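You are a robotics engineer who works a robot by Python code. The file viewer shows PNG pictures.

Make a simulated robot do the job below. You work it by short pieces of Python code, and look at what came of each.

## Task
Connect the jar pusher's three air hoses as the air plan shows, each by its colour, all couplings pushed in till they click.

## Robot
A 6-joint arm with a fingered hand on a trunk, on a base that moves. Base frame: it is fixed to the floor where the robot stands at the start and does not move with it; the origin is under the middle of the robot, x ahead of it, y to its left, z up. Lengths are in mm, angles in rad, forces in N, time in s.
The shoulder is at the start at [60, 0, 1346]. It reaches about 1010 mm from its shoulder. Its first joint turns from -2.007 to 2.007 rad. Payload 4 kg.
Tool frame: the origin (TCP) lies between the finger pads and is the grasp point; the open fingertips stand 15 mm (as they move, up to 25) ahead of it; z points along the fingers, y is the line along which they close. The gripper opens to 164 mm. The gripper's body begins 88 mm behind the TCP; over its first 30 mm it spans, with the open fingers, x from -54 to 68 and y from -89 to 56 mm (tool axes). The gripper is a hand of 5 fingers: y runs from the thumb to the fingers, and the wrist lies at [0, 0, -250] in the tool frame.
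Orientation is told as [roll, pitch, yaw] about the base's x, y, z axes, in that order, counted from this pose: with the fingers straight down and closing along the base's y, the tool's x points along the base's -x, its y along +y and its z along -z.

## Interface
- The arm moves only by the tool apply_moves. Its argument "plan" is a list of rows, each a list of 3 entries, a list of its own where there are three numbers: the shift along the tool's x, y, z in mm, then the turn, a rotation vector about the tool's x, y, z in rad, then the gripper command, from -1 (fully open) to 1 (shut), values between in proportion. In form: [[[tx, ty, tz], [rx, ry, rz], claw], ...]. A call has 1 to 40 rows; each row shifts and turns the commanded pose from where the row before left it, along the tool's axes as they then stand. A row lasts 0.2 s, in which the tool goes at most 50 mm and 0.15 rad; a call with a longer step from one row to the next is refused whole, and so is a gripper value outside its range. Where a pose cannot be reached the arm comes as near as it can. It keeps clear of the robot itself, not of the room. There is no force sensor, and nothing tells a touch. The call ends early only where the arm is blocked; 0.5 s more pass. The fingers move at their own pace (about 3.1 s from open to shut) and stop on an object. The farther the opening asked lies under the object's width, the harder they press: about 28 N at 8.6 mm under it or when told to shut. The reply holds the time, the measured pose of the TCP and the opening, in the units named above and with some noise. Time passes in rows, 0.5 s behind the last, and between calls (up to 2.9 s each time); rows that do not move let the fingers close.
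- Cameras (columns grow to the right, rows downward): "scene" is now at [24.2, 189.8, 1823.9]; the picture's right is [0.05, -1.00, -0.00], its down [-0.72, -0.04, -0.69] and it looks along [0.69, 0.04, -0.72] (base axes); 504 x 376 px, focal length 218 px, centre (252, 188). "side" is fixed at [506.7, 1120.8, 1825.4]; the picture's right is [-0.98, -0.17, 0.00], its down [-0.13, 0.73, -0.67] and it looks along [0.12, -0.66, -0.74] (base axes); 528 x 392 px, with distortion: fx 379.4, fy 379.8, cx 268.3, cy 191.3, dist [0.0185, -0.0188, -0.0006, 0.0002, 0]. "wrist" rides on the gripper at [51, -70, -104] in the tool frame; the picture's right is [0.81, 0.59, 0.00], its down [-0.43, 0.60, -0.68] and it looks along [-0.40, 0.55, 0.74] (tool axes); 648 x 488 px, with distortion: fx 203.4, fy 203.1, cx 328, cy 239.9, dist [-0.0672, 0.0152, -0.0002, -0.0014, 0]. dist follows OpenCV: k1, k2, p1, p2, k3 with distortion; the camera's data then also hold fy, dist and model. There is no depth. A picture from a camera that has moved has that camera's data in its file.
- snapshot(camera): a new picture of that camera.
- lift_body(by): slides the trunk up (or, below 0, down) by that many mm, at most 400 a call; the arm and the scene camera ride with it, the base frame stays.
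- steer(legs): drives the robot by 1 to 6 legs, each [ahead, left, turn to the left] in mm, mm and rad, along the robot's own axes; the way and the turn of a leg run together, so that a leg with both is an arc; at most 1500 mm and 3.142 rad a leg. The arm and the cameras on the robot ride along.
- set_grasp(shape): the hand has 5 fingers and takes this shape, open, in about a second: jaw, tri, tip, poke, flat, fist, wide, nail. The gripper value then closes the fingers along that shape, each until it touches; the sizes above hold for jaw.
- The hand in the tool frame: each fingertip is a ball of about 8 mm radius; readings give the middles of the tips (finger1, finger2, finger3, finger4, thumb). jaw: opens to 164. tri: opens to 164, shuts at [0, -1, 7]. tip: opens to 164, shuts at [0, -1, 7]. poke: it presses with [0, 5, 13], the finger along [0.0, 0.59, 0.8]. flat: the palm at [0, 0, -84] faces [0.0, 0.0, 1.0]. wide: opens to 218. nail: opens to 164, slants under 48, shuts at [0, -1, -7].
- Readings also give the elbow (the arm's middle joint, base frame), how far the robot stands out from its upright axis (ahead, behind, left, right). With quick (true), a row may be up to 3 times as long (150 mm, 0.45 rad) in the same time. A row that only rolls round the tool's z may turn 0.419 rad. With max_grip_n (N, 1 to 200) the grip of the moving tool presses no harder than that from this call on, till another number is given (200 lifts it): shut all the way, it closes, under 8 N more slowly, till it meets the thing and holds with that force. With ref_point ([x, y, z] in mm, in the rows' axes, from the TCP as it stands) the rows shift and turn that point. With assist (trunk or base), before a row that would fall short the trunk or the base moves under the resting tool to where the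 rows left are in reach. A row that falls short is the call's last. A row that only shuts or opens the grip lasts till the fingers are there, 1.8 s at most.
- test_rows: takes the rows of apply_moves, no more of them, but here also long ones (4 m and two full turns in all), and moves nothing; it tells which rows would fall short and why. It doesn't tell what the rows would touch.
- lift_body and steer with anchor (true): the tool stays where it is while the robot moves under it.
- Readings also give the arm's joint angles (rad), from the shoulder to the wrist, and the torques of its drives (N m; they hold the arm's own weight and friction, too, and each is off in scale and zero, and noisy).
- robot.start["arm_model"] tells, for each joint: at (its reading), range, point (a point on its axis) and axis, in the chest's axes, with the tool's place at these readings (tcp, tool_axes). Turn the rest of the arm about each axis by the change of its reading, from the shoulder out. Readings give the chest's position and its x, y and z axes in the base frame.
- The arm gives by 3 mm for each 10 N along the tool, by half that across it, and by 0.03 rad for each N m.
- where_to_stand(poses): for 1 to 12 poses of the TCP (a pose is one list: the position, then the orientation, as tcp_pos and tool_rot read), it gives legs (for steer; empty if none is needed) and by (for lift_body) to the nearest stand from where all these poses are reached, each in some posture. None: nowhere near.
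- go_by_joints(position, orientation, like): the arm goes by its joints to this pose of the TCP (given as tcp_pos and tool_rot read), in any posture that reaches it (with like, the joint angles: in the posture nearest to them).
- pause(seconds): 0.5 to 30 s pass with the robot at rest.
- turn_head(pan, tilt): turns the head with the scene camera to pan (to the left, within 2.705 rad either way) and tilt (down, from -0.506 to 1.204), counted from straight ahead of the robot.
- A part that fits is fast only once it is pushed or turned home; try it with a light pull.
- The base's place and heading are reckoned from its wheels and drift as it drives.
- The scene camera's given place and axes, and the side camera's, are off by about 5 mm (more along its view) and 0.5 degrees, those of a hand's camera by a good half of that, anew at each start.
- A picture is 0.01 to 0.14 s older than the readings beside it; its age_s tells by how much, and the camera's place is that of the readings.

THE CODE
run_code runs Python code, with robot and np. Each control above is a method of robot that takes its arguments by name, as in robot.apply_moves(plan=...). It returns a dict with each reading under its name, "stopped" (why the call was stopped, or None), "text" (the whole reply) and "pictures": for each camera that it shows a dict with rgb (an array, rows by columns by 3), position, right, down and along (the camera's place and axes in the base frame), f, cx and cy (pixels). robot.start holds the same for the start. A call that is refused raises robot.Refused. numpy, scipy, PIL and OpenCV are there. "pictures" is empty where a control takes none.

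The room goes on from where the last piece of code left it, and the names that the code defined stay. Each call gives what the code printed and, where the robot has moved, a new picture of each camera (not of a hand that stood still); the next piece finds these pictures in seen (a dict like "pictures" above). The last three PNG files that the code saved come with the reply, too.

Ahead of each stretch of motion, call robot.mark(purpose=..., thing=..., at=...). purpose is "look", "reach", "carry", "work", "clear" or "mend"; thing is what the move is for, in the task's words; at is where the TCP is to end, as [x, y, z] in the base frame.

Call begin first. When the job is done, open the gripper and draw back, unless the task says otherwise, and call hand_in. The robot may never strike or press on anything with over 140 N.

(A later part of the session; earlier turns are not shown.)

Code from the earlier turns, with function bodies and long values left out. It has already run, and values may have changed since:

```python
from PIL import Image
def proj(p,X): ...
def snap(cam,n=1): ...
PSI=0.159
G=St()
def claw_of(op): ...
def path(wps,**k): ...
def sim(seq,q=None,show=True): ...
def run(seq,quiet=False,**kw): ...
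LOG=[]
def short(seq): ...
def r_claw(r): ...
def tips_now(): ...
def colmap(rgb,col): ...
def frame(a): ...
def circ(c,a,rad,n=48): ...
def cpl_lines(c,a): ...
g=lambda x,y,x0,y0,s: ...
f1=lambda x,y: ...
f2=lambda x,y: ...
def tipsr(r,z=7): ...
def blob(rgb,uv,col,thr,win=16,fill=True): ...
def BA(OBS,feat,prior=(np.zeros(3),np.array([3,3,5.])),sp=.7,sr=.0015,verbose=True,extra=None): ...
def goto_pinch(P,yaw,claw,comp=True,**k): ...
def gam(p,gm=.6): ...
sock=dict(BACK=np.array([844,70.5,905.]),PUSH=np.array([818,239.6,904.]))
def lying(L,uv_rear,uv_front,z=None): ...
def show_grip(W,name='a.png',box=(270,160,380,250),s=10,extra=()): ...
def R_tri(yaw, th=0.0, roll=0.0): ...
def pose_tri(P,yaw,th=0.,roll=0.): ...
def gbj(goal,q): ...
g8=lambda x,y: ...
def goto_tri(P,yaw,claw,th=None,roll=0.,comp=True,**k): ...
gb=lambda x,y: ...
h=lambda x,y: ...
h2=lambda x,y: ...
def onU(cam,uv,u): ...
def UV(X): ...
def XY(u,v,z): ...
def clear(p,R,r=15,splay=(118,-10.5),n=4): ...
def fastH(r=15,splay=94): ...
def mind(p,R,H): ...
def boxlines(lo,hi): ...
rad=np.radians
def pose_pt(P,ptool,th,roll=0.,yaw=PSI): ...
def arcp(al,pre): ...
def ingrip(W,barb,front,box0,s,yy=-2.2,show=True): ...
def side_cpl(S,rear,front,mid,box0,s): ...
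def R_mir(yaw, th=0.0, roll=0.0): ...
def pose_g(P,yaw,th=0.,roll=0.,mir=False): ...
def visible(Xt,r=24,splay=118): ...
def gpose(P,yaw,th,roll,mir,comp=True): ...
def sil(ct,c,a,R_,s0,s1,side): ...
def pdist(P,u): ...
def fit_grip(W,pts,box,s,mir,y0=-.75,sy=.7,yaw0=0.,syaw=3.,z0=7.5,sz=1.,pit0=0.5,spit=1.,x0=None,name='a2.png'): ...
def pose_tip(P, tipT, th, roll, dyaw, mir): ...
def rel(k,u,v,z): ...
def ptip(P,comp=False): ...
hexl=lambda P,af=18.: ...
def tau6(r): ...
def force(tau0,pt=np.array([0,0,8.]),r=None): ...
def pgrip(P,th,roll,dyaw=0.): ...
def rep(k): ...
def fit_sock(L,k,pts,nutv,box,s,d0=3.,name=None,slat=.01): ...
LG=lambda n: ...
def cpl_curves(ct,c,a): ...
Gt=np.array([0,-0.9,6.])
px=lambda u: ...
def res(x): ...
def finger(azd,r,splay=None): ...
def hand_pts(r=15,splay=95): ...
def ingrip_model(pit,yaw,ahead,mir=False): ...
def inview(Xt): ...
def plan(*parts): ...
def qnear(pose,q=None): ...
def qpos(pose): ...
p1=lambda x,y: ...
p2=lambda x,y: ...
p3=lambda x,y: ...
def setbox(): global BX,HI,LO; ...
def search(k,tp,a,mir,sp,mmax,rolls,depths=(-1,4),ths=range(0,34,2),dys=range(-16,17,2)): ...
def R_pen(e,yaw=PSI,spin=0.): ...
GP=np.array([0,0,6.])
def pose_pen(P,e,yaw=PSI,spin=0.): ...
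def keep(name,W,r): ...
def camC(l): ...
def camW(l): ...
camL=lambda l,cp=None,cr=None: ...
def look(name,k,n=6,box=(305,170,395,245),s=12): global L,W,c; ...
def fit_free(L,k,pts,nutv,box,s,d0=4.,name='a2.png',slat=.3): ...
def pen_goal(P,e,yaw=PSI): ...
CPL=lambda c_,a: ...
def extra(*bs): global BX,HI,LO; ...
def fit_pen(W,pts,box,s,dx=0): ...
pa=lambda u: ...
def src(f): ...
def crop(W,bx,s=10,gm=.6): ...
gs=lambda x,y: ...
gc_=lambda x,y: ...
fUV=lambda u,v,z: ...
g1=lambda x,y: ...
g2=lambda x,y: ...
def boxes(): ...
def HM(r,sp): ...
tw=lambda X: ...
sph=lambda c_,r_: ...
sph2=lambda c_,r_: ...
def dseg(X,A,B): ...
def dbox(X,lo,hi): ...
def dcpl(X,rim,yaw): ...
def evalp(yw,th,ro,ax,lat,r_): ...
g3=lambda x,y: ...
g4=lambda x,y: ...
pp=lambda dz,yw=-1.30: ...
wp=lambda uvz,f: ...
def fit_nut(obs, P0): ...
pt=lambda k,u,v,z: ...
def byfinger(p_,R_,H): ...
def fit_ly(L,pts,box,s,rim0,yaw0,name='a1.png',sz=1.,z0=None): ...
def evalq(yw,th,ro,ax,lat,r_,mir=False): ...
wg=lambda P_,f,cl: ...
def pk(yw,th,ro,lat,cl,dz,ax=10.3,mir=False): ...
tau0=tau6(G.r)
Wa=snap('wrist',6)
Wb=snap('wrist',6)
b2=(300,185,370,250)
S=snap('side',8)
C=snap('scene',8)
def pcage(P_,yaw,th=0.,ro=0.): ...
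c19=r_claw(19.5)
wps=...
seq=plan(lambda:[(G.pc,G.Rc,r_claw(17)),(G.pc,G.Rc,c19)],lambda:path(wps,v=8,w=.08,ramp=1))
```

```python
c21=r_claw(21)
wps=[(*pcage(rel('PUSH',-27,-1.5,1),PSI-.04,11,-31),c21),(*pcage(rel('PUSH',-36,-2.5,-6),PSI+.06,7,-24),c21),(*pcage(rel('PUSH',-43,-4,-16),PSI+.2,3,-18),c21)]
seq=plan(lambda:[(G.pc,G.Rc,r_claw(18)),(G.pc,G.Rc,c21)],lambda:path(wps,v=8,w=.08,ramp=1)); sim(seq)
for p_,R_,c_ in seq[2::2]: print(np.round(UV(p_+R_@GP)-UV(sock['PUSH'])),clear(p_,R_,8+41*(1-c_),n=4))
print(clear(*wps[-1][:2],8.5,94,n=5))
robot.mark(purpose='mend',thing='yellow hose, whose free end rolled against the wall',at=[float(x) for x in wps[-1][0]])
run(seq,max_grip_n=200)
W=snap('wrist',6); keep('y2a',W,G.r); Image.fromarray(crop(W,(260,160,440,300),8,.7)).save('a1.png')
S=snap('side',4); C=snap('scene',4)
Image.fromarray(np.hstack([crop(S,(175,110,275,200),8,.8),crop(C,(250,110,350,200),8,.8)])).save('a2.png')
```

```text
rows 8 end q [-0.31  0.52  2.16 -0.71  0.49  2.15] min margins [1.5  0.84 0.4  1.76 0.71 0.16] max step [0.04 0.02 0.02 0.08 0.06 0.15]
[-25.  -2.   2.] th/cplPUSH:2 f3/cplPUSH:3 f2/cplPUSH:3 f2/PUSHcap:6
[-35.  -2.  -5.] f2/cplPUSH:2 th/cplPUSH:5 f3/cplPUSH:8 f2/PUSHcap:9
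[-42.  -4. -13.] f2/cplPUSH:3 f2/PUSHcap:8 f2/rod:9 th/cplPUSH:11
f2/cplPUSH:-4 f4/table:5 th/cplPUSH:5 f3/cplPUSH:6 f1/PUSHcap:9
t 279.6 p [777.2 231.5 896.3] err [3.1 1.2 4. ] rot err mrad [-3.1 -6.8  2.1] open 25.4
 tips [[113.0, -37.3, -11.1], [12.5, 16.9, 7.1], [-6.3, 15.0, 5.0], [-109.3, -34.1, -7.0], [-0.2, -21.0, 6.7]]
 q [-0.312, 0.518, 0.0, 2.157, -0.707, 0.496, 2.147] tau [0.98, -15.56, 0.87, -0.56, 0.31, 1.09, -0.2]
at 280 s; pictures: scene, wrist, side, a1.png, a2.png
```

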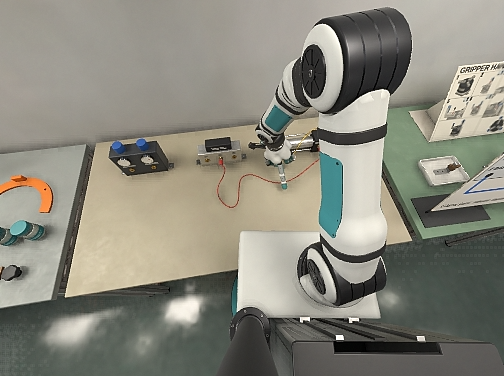

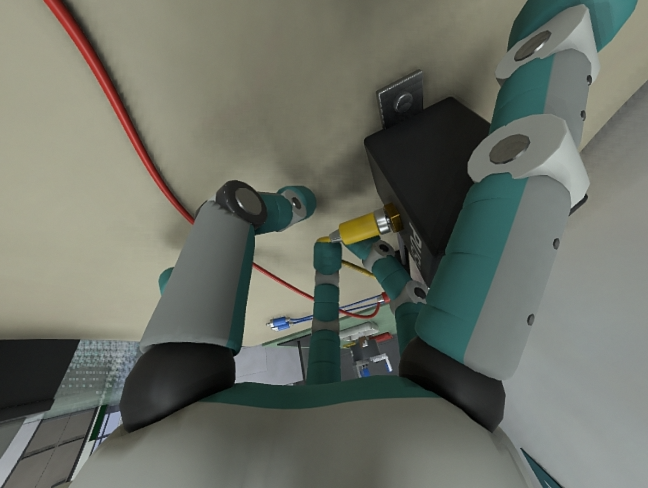

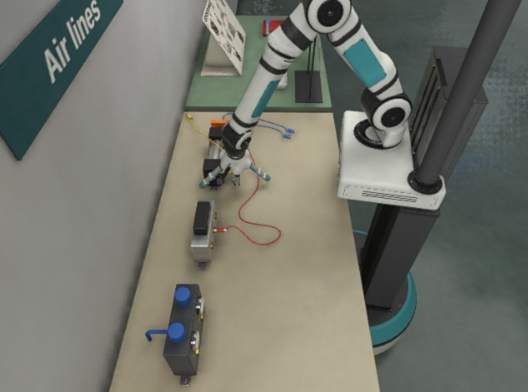

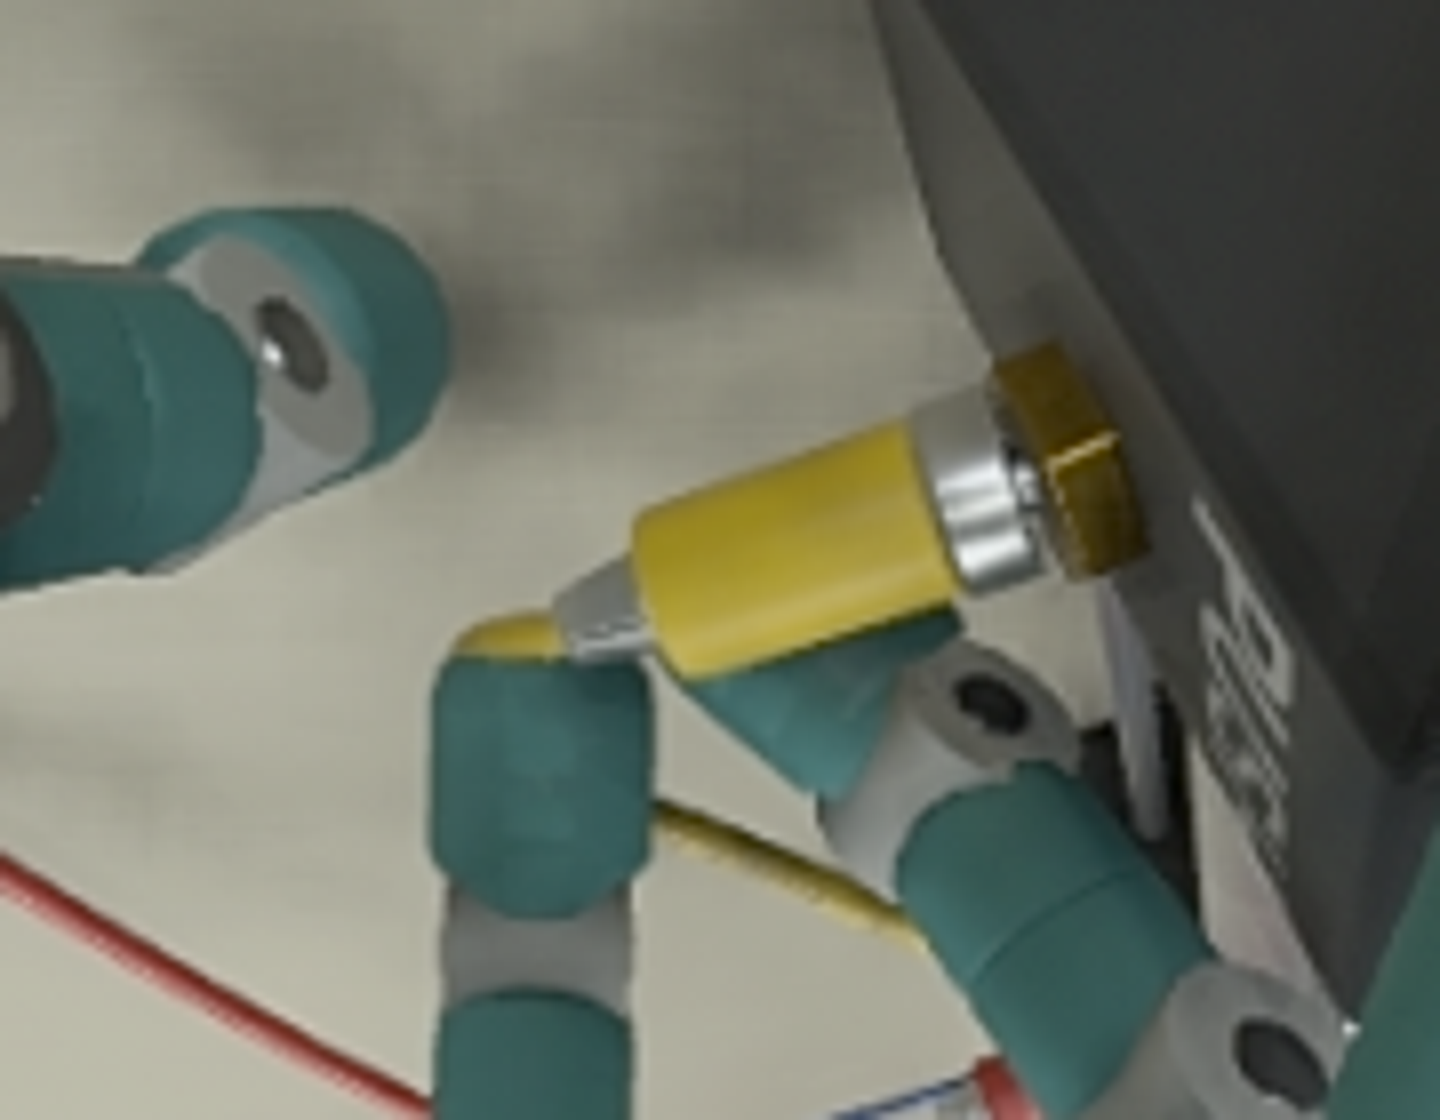

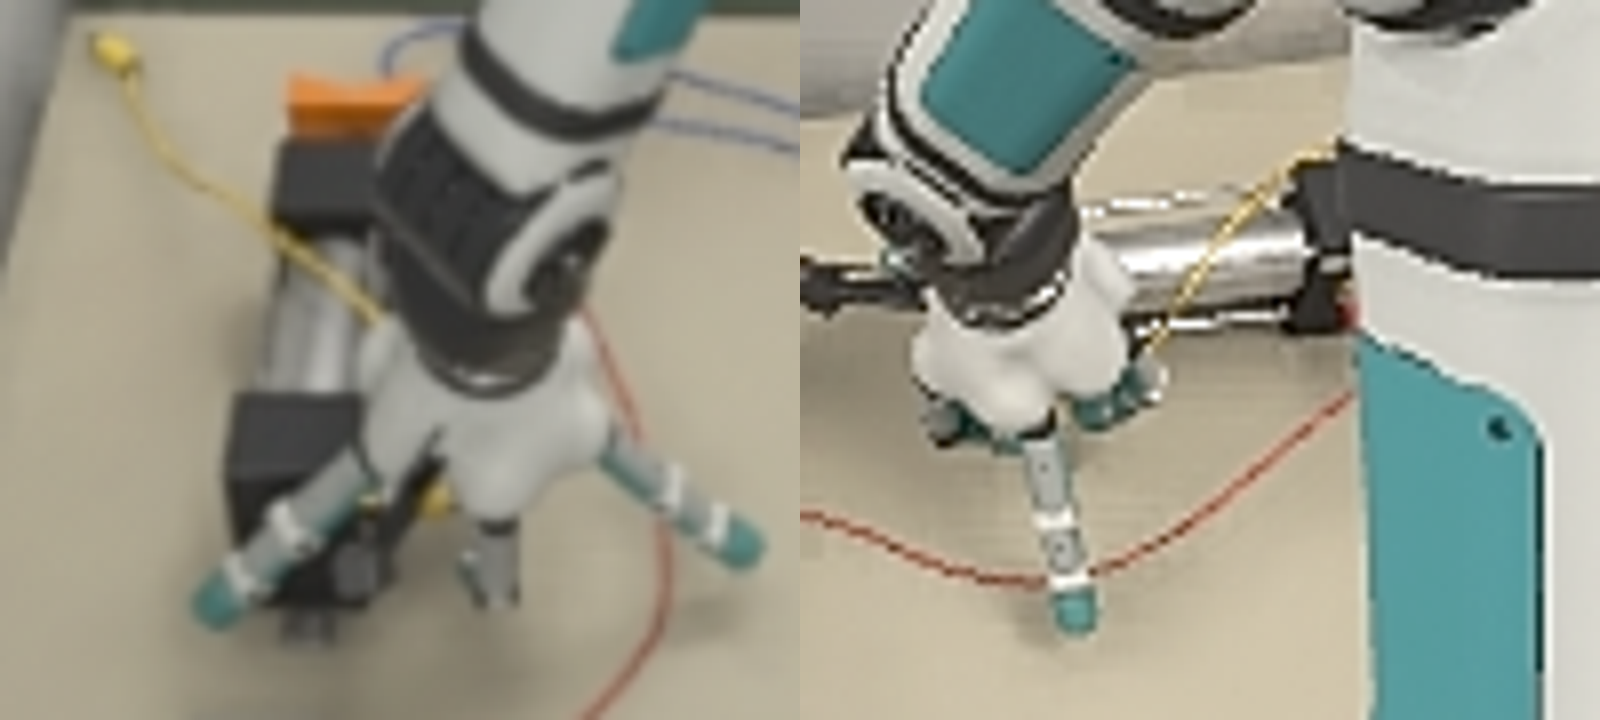

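```python
print(force(tau0)[0])
seq=[(*pcage(rel('PUSH',-38,-3,-8),PSI+.12,5,-21),c21),(*pcage(rel('PUSH',-33,-2,2),PSI+.06,7,-24),c21),(*pcage(rel('PUSH',-31,1,12),PSI+.06,7,-24),c21),(*pcage(rel('PUSH',-31,5,22),PSI+.06,7,-24),c21)]
run(seq); print(force(tau0)[0])
W=snap('wrist',8); keep('y2b',W,G.r); c=camL(LOG[-1]); Image.fromarray(crop(W,(280,140,420,250),10,.7)).save('a1.png')
S=snap('side',4); C=snap('scene',4)
Image.fromarray(np.hstack([crop(S,(175,110,275,200),8,.8),crop(C,(250,110,350,200),8,.8)])).save('a2.png')
```

```text
[-5.31  0.5  -6.68]
t 281.1 p [785.3 241.7 930.9] err [1.1 0.  0.8] rot err mrad [-3.2  2.8 -1.6] open 26.5
 tips [[113.0, -37.3, -11.1], [12.5, 16.9, 7.1], [-16.3, 19.7, 8.1], [-109.3, -34.1, -7.0], [-0.2, -21.0, 6.7]]
 q [-0.391, 0.473, 0.0, 2.133, -0.785, 0.635, 2.382] tau [0.21, -18.24, 0.85, -5.23, -0.21, 0.23, -0.15]
[-0.28  1.01 -1.83]
at 281 s; pictures: scene, wrist, side, a1.png, a2.png
```

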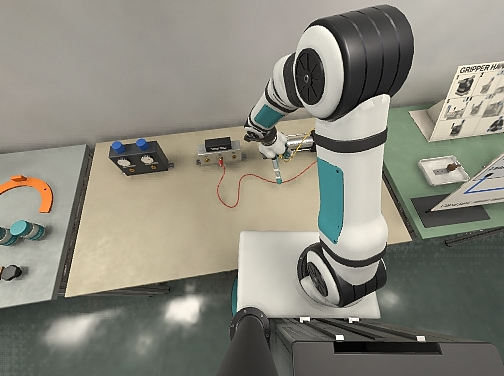

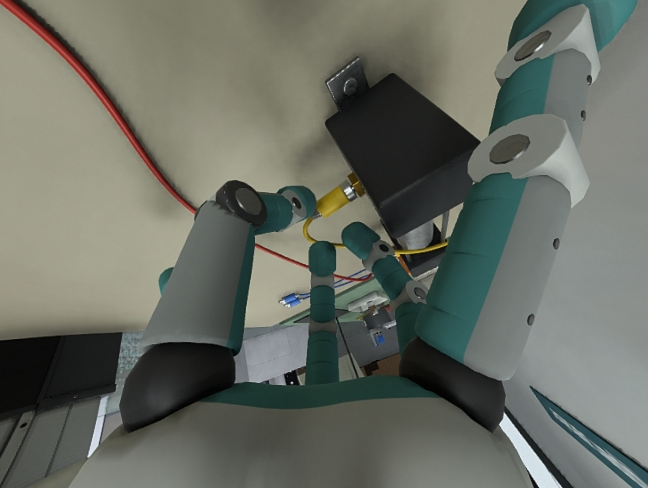

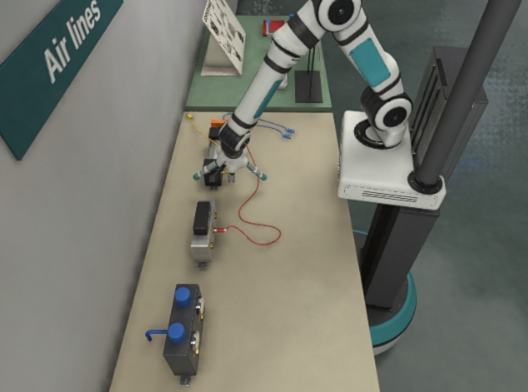

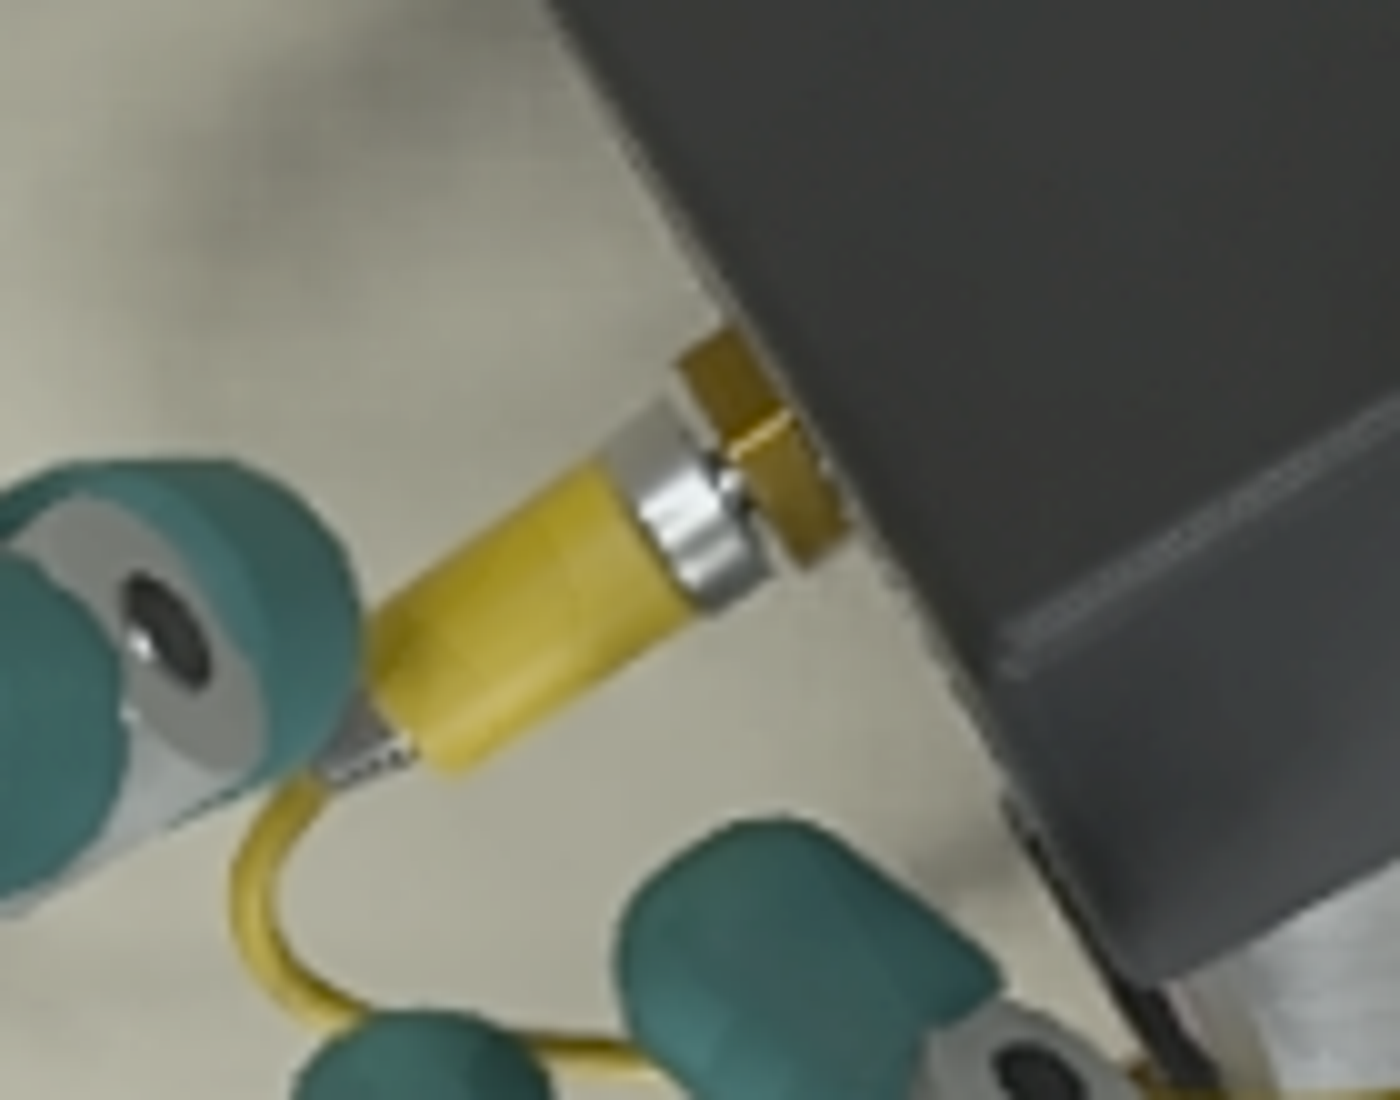

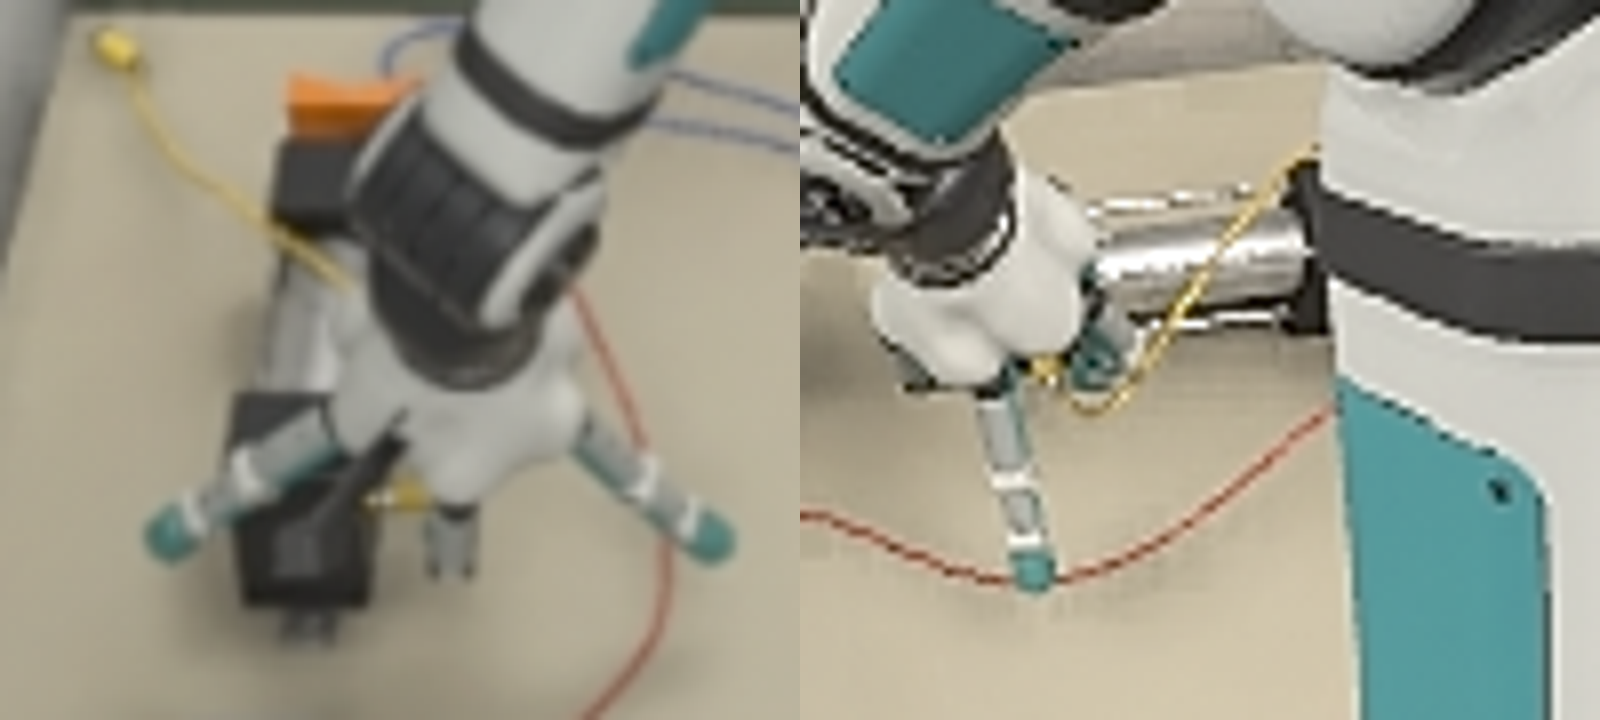

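```python
def around(n,P_,h=22,s=16):
    l=LG(n); u=np.round(proj(camL(l),P_)).astype(int); b=(u[0]-h,u[1]-h,u[0]+h,u[1]+h); return crop(l['W'],b,s,.6)
Image.fromarray(np.vstack([np.hstack([around('r1p',rel('BACK',-3,0,0)),around('y2b',rel('PUSH',-3,0,0))]),np.hstack([around('y1g',rel('BACK',-3,0,0)),around('y1t',rel('PUSH',-3,0,0))])])).save('a1.png')
```

```text
at 281 s; pictures: a1.png
```

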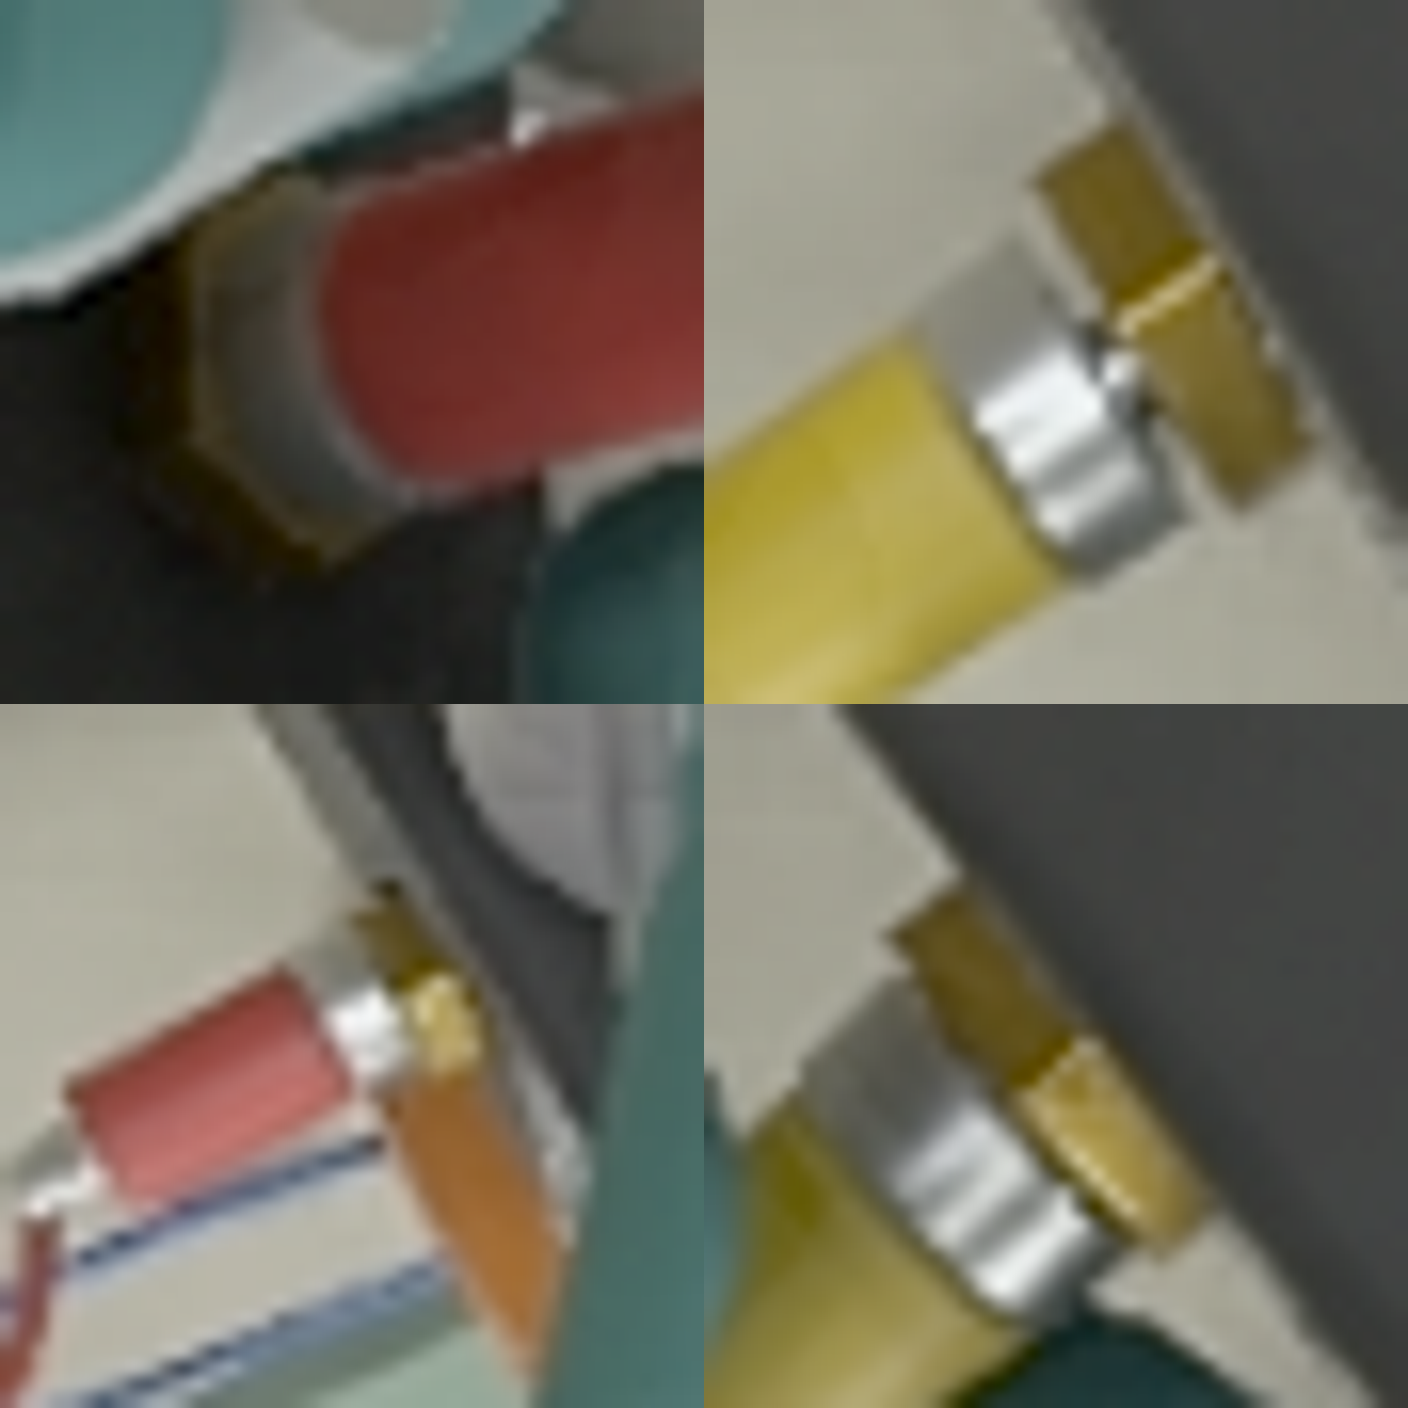

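```python
Pi=fit_nut([('y2b',(280,140),10,{(2,0):(675,360),(1,0):(728,452),(0,0):(803,570)})],sock['PUSH'])
L=LG('y2b')
c_,a_=fit_free(L,'PUSH',{'s':[(400,595),(500,520),(590,458),(660,400),(470,772),(580,692),(690,618),(765,580)],'front':[(600,462),(640,520),(700,605)],'rim':[(375,690),(410,745),(450,775)]},[(675,360),(803,570)],(280,140,420,250),10,d0=7.5,name='a1.png')
for n in('y1s','y1t'):
    l=LG(n); print(n,UV(l['pc']+l['Rc']@Gt)-UV(sock['PUSH']),UV(l['p']+l['R']@Gt)-UV(sock['PUSH']))
MIR=False; Gt=np.array([0,-.9,6.])
for r_ in(21,14): print(clear(*pgrip(rel('PUSH',-21,0,0),13,-31,-3),r_,118 if r_>20 else 94,n=6))
```

```text
shift [0.09 3.72 5.  ] rms 0.17 sd [0.11 1.81 1.49]
y2b depth 7.9 dir [ 2.8  -0.85] lat [-0.07  0.12] shift [-0.33 -0.51  0.86] rim rel [-29.08  -1.99   1.4 ] cost 4.1
y1s [-8.66 -1.49  1.9 ] [-16.6   -2.13   3.88]
y1t [-23.66  -1.49   1.9 ] [-18.51  -2.     4.9 ]
f2/cplPUSH:2 f3/cplPUSH:2 f2/PUSHcap:3 f2/rod:3 th/cplPUSH:4 f4/table:5
f2/cplPUSH:-4 f3/cplPUSH:-3 th/cplPUSH:-3 f4/table:1 f1/PUSHcap:3 f2/PUSHcap:5
at 281 s; pictures: a1.png
```

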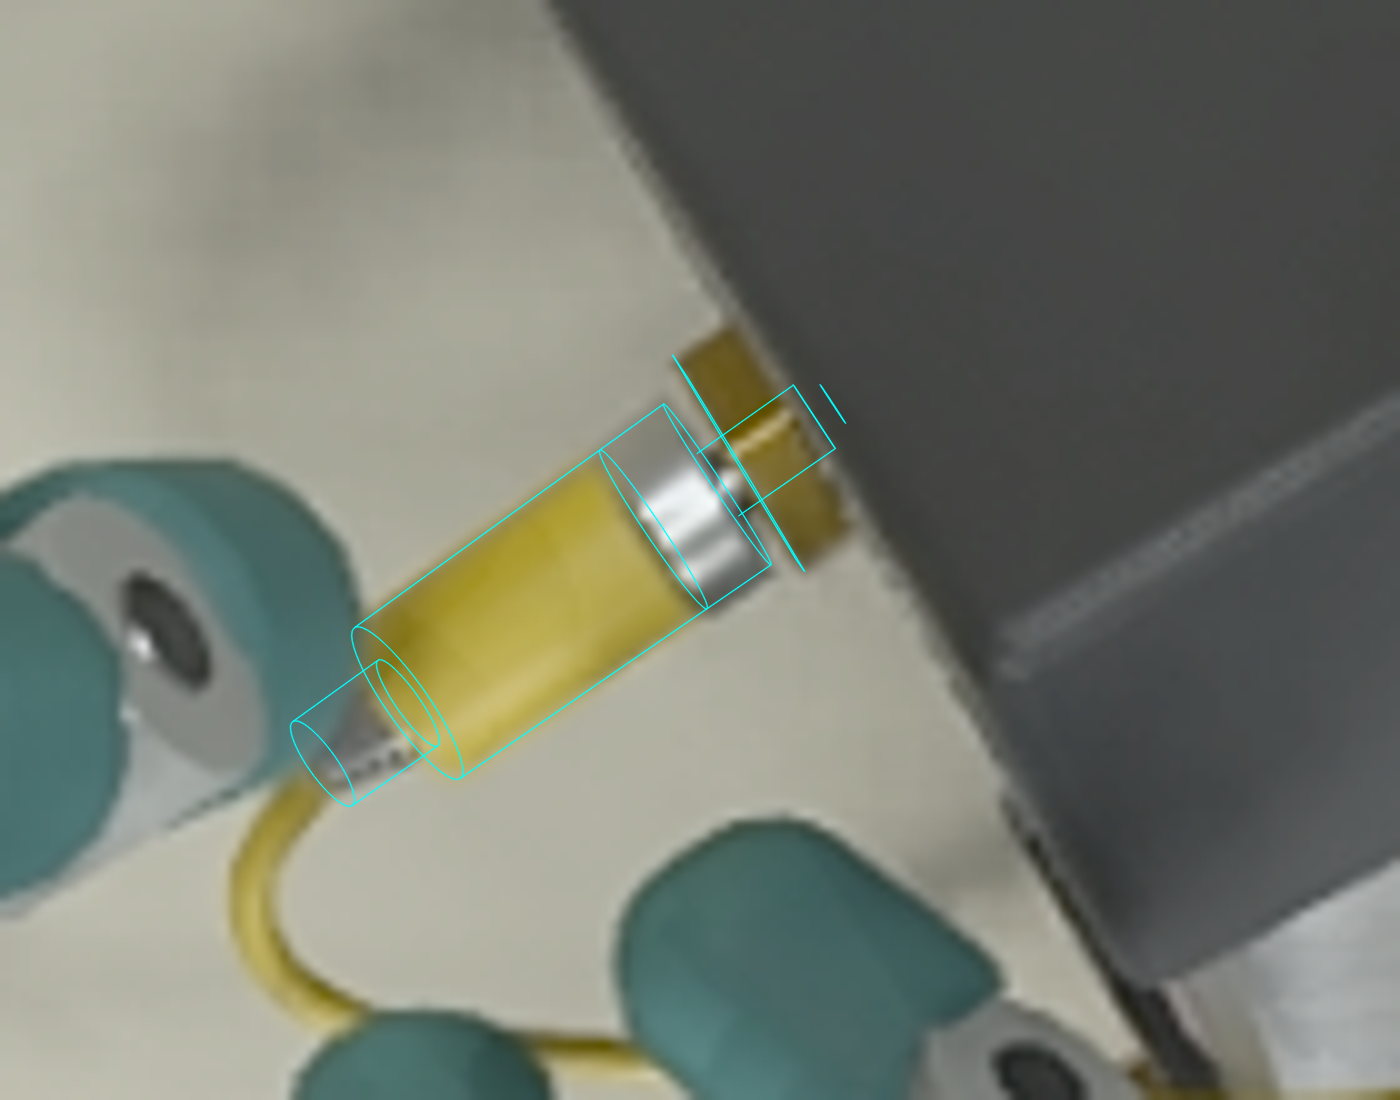

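```python
pg=lambda u,cl=None,v=-1.4,z=1.2:(*pgrip(rel('PUSH',u,v,z),12.5,-31,-2),G.claw if cl is None else cl)
robot.mark(purpose='mend',thing='yellow coupling pried 2 mm out of PUSH',at=[float(x) for x in pg(-20.8)[0]])
p_,R_,_=pg(-22)
seq=path([(p_-10*R_[:,2],R_,G.claw),pg(-21)],v=9,w=.08,ramp=1)
run(seq,quiet=True); tau0=tau6(G.r); print(G.tips.tolist())
c4=claw_of(4); run([pg(-21,c4),pg(-21,c4),pg(-21,c4)],quiet=True,max_grip_n=22); print(G.tips.tolist(),force(tau0)[0])
Wa=snap('wrist',6); keep('y2c',Wa,G.r); Image.fromarray(crop(Wa,(290,180,390,260),14)).save('a1.png')
```

```text
[[113.0, -37.3, -11.1], [12.5, 16.9, 7.1], [-11.0, 16.8, 7.0], [-109.3, -34.1, -7.0], [-0.2, -21.0, 6.7]]
[[102.9, -32.5, -2.2], [6.7, 11.3, 6.0], [-8.1, 12.0, 6.1], [-101.7, -33.4, -0.7], [-0.1, -12.2, 5.9]] [-0.26 -0.51  0.3 ]
at 284 s; pictures: scene, wrist, side, a1.png
```

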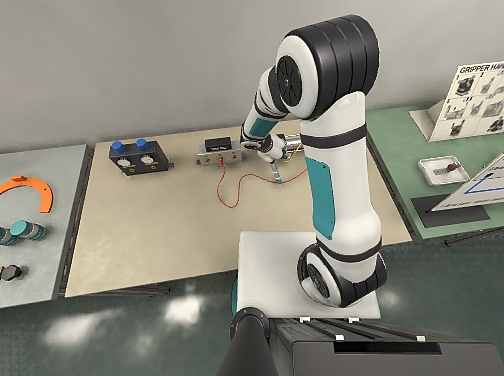

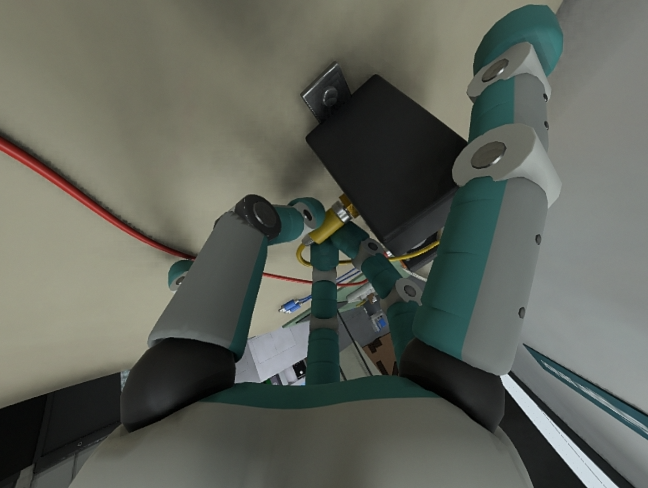

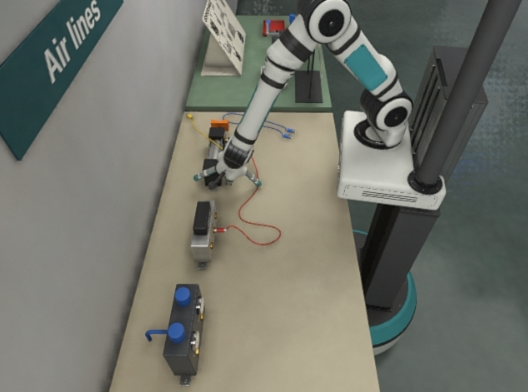

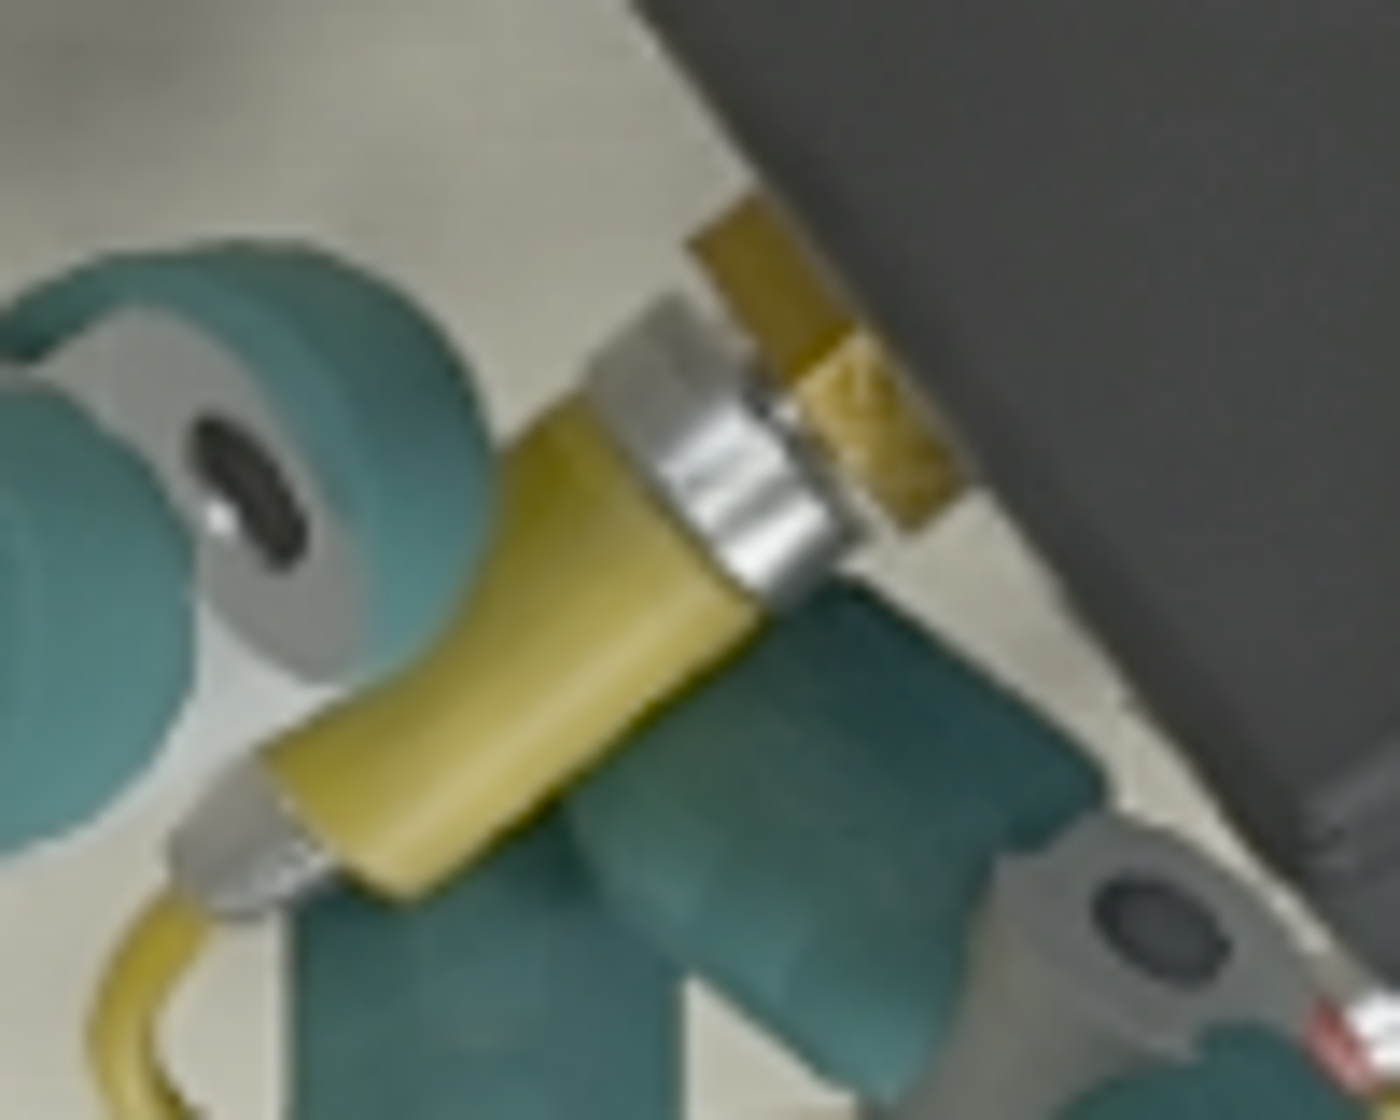

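```python
robot.mark(purpose='work',thing='light pull on the yellow coupling in PUSH',at=[float(x) for x in pg(-27)[0]])
run([pg(-21),pg(-24),pg(-27)],quiet=True); print(G.tips.tolist(),force(tau0)[0],UV(G.p-G.pc))
Wb=snap('wrist',6); b2=(300,185,370,250); Image.fromarray(np.hstack([crop(Wa,b2,11),crop(Wb,b2,11)])).save('a1.png')
```

```text
[[89.4, -29.2, 4.5], [7.9, 11.9, 5.9], [-7.6, 12.2, 5.5], [-96.6, -31.2, 2.3], [-0.1, -12.2, 5.9]] [-9.73  0.78  1.05] [4.87 2.29 2.89]
at 285 s; pictures: scene, wrist, side, a1.png
```

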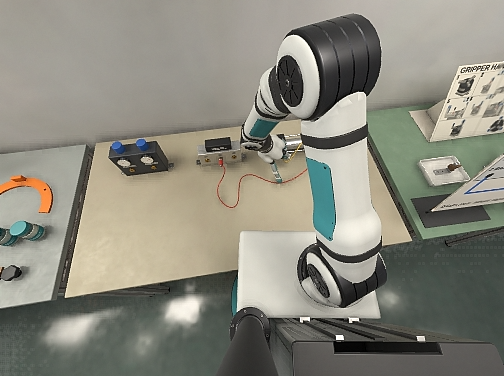

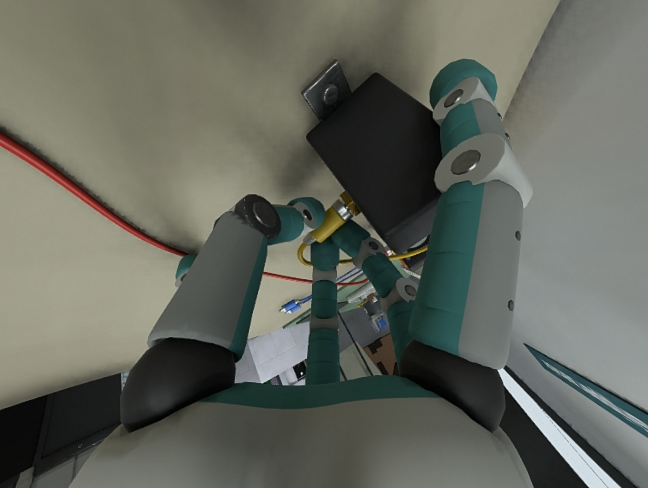

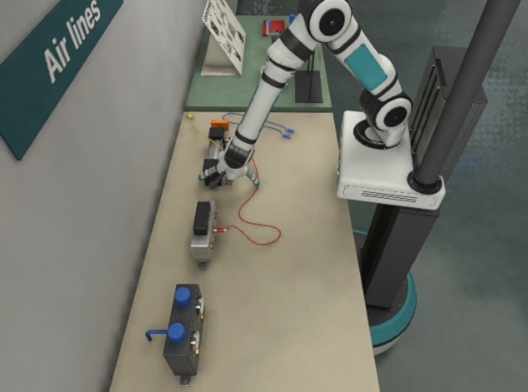

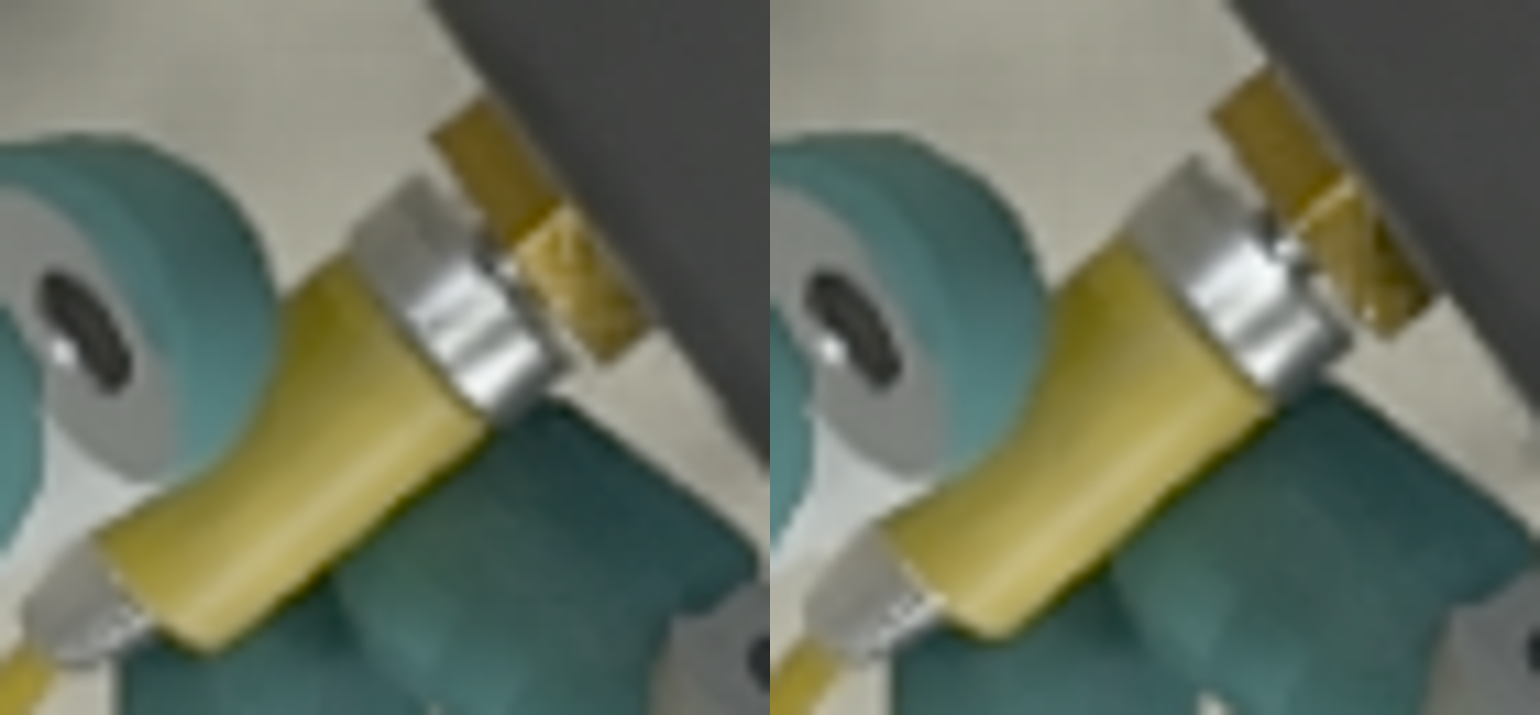

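```python
robot.mark(purpose='work',thing='yellow coupling into pusher port PUSH',at=[float(x) for x in pg(-19)[0]])
run([pg(-22),pg(-17),pg(-13.5)],quiet=True); print(G.tips.tolist(),force(tau0)[0]); Wa=snap('wrist',6)
run([pg(-11),pg(-9)],quiet=True); print(G.tips.tolist(),force(tau0)[0]); Wb=snap('wrist',6)
Image.fromarray(np.hstack([crop(Wa,b2,11),crop(Wb,b2,11)])).save('a1.png')
```

```text
[[89.4, -29.2, 4.5], [5.7, 10.7, 5.0], [-9.0, 10.5, 6.0], [-92.6, -29.5, 3.9], [-0.1, -12.2, 5.9]] [ 9.76 -2.04  1.58]
[[89.4, -29.2, 4.5], [5.0, 11.0, 4.3], [-9.0, 10.5, 6.0], [-92.6, -29.5, 3.9], [0.0, -13.5, 6.2]] [16.78 -3.09  0.76]
at 287 s; pictures: scene, wrist, side, a1.png
```

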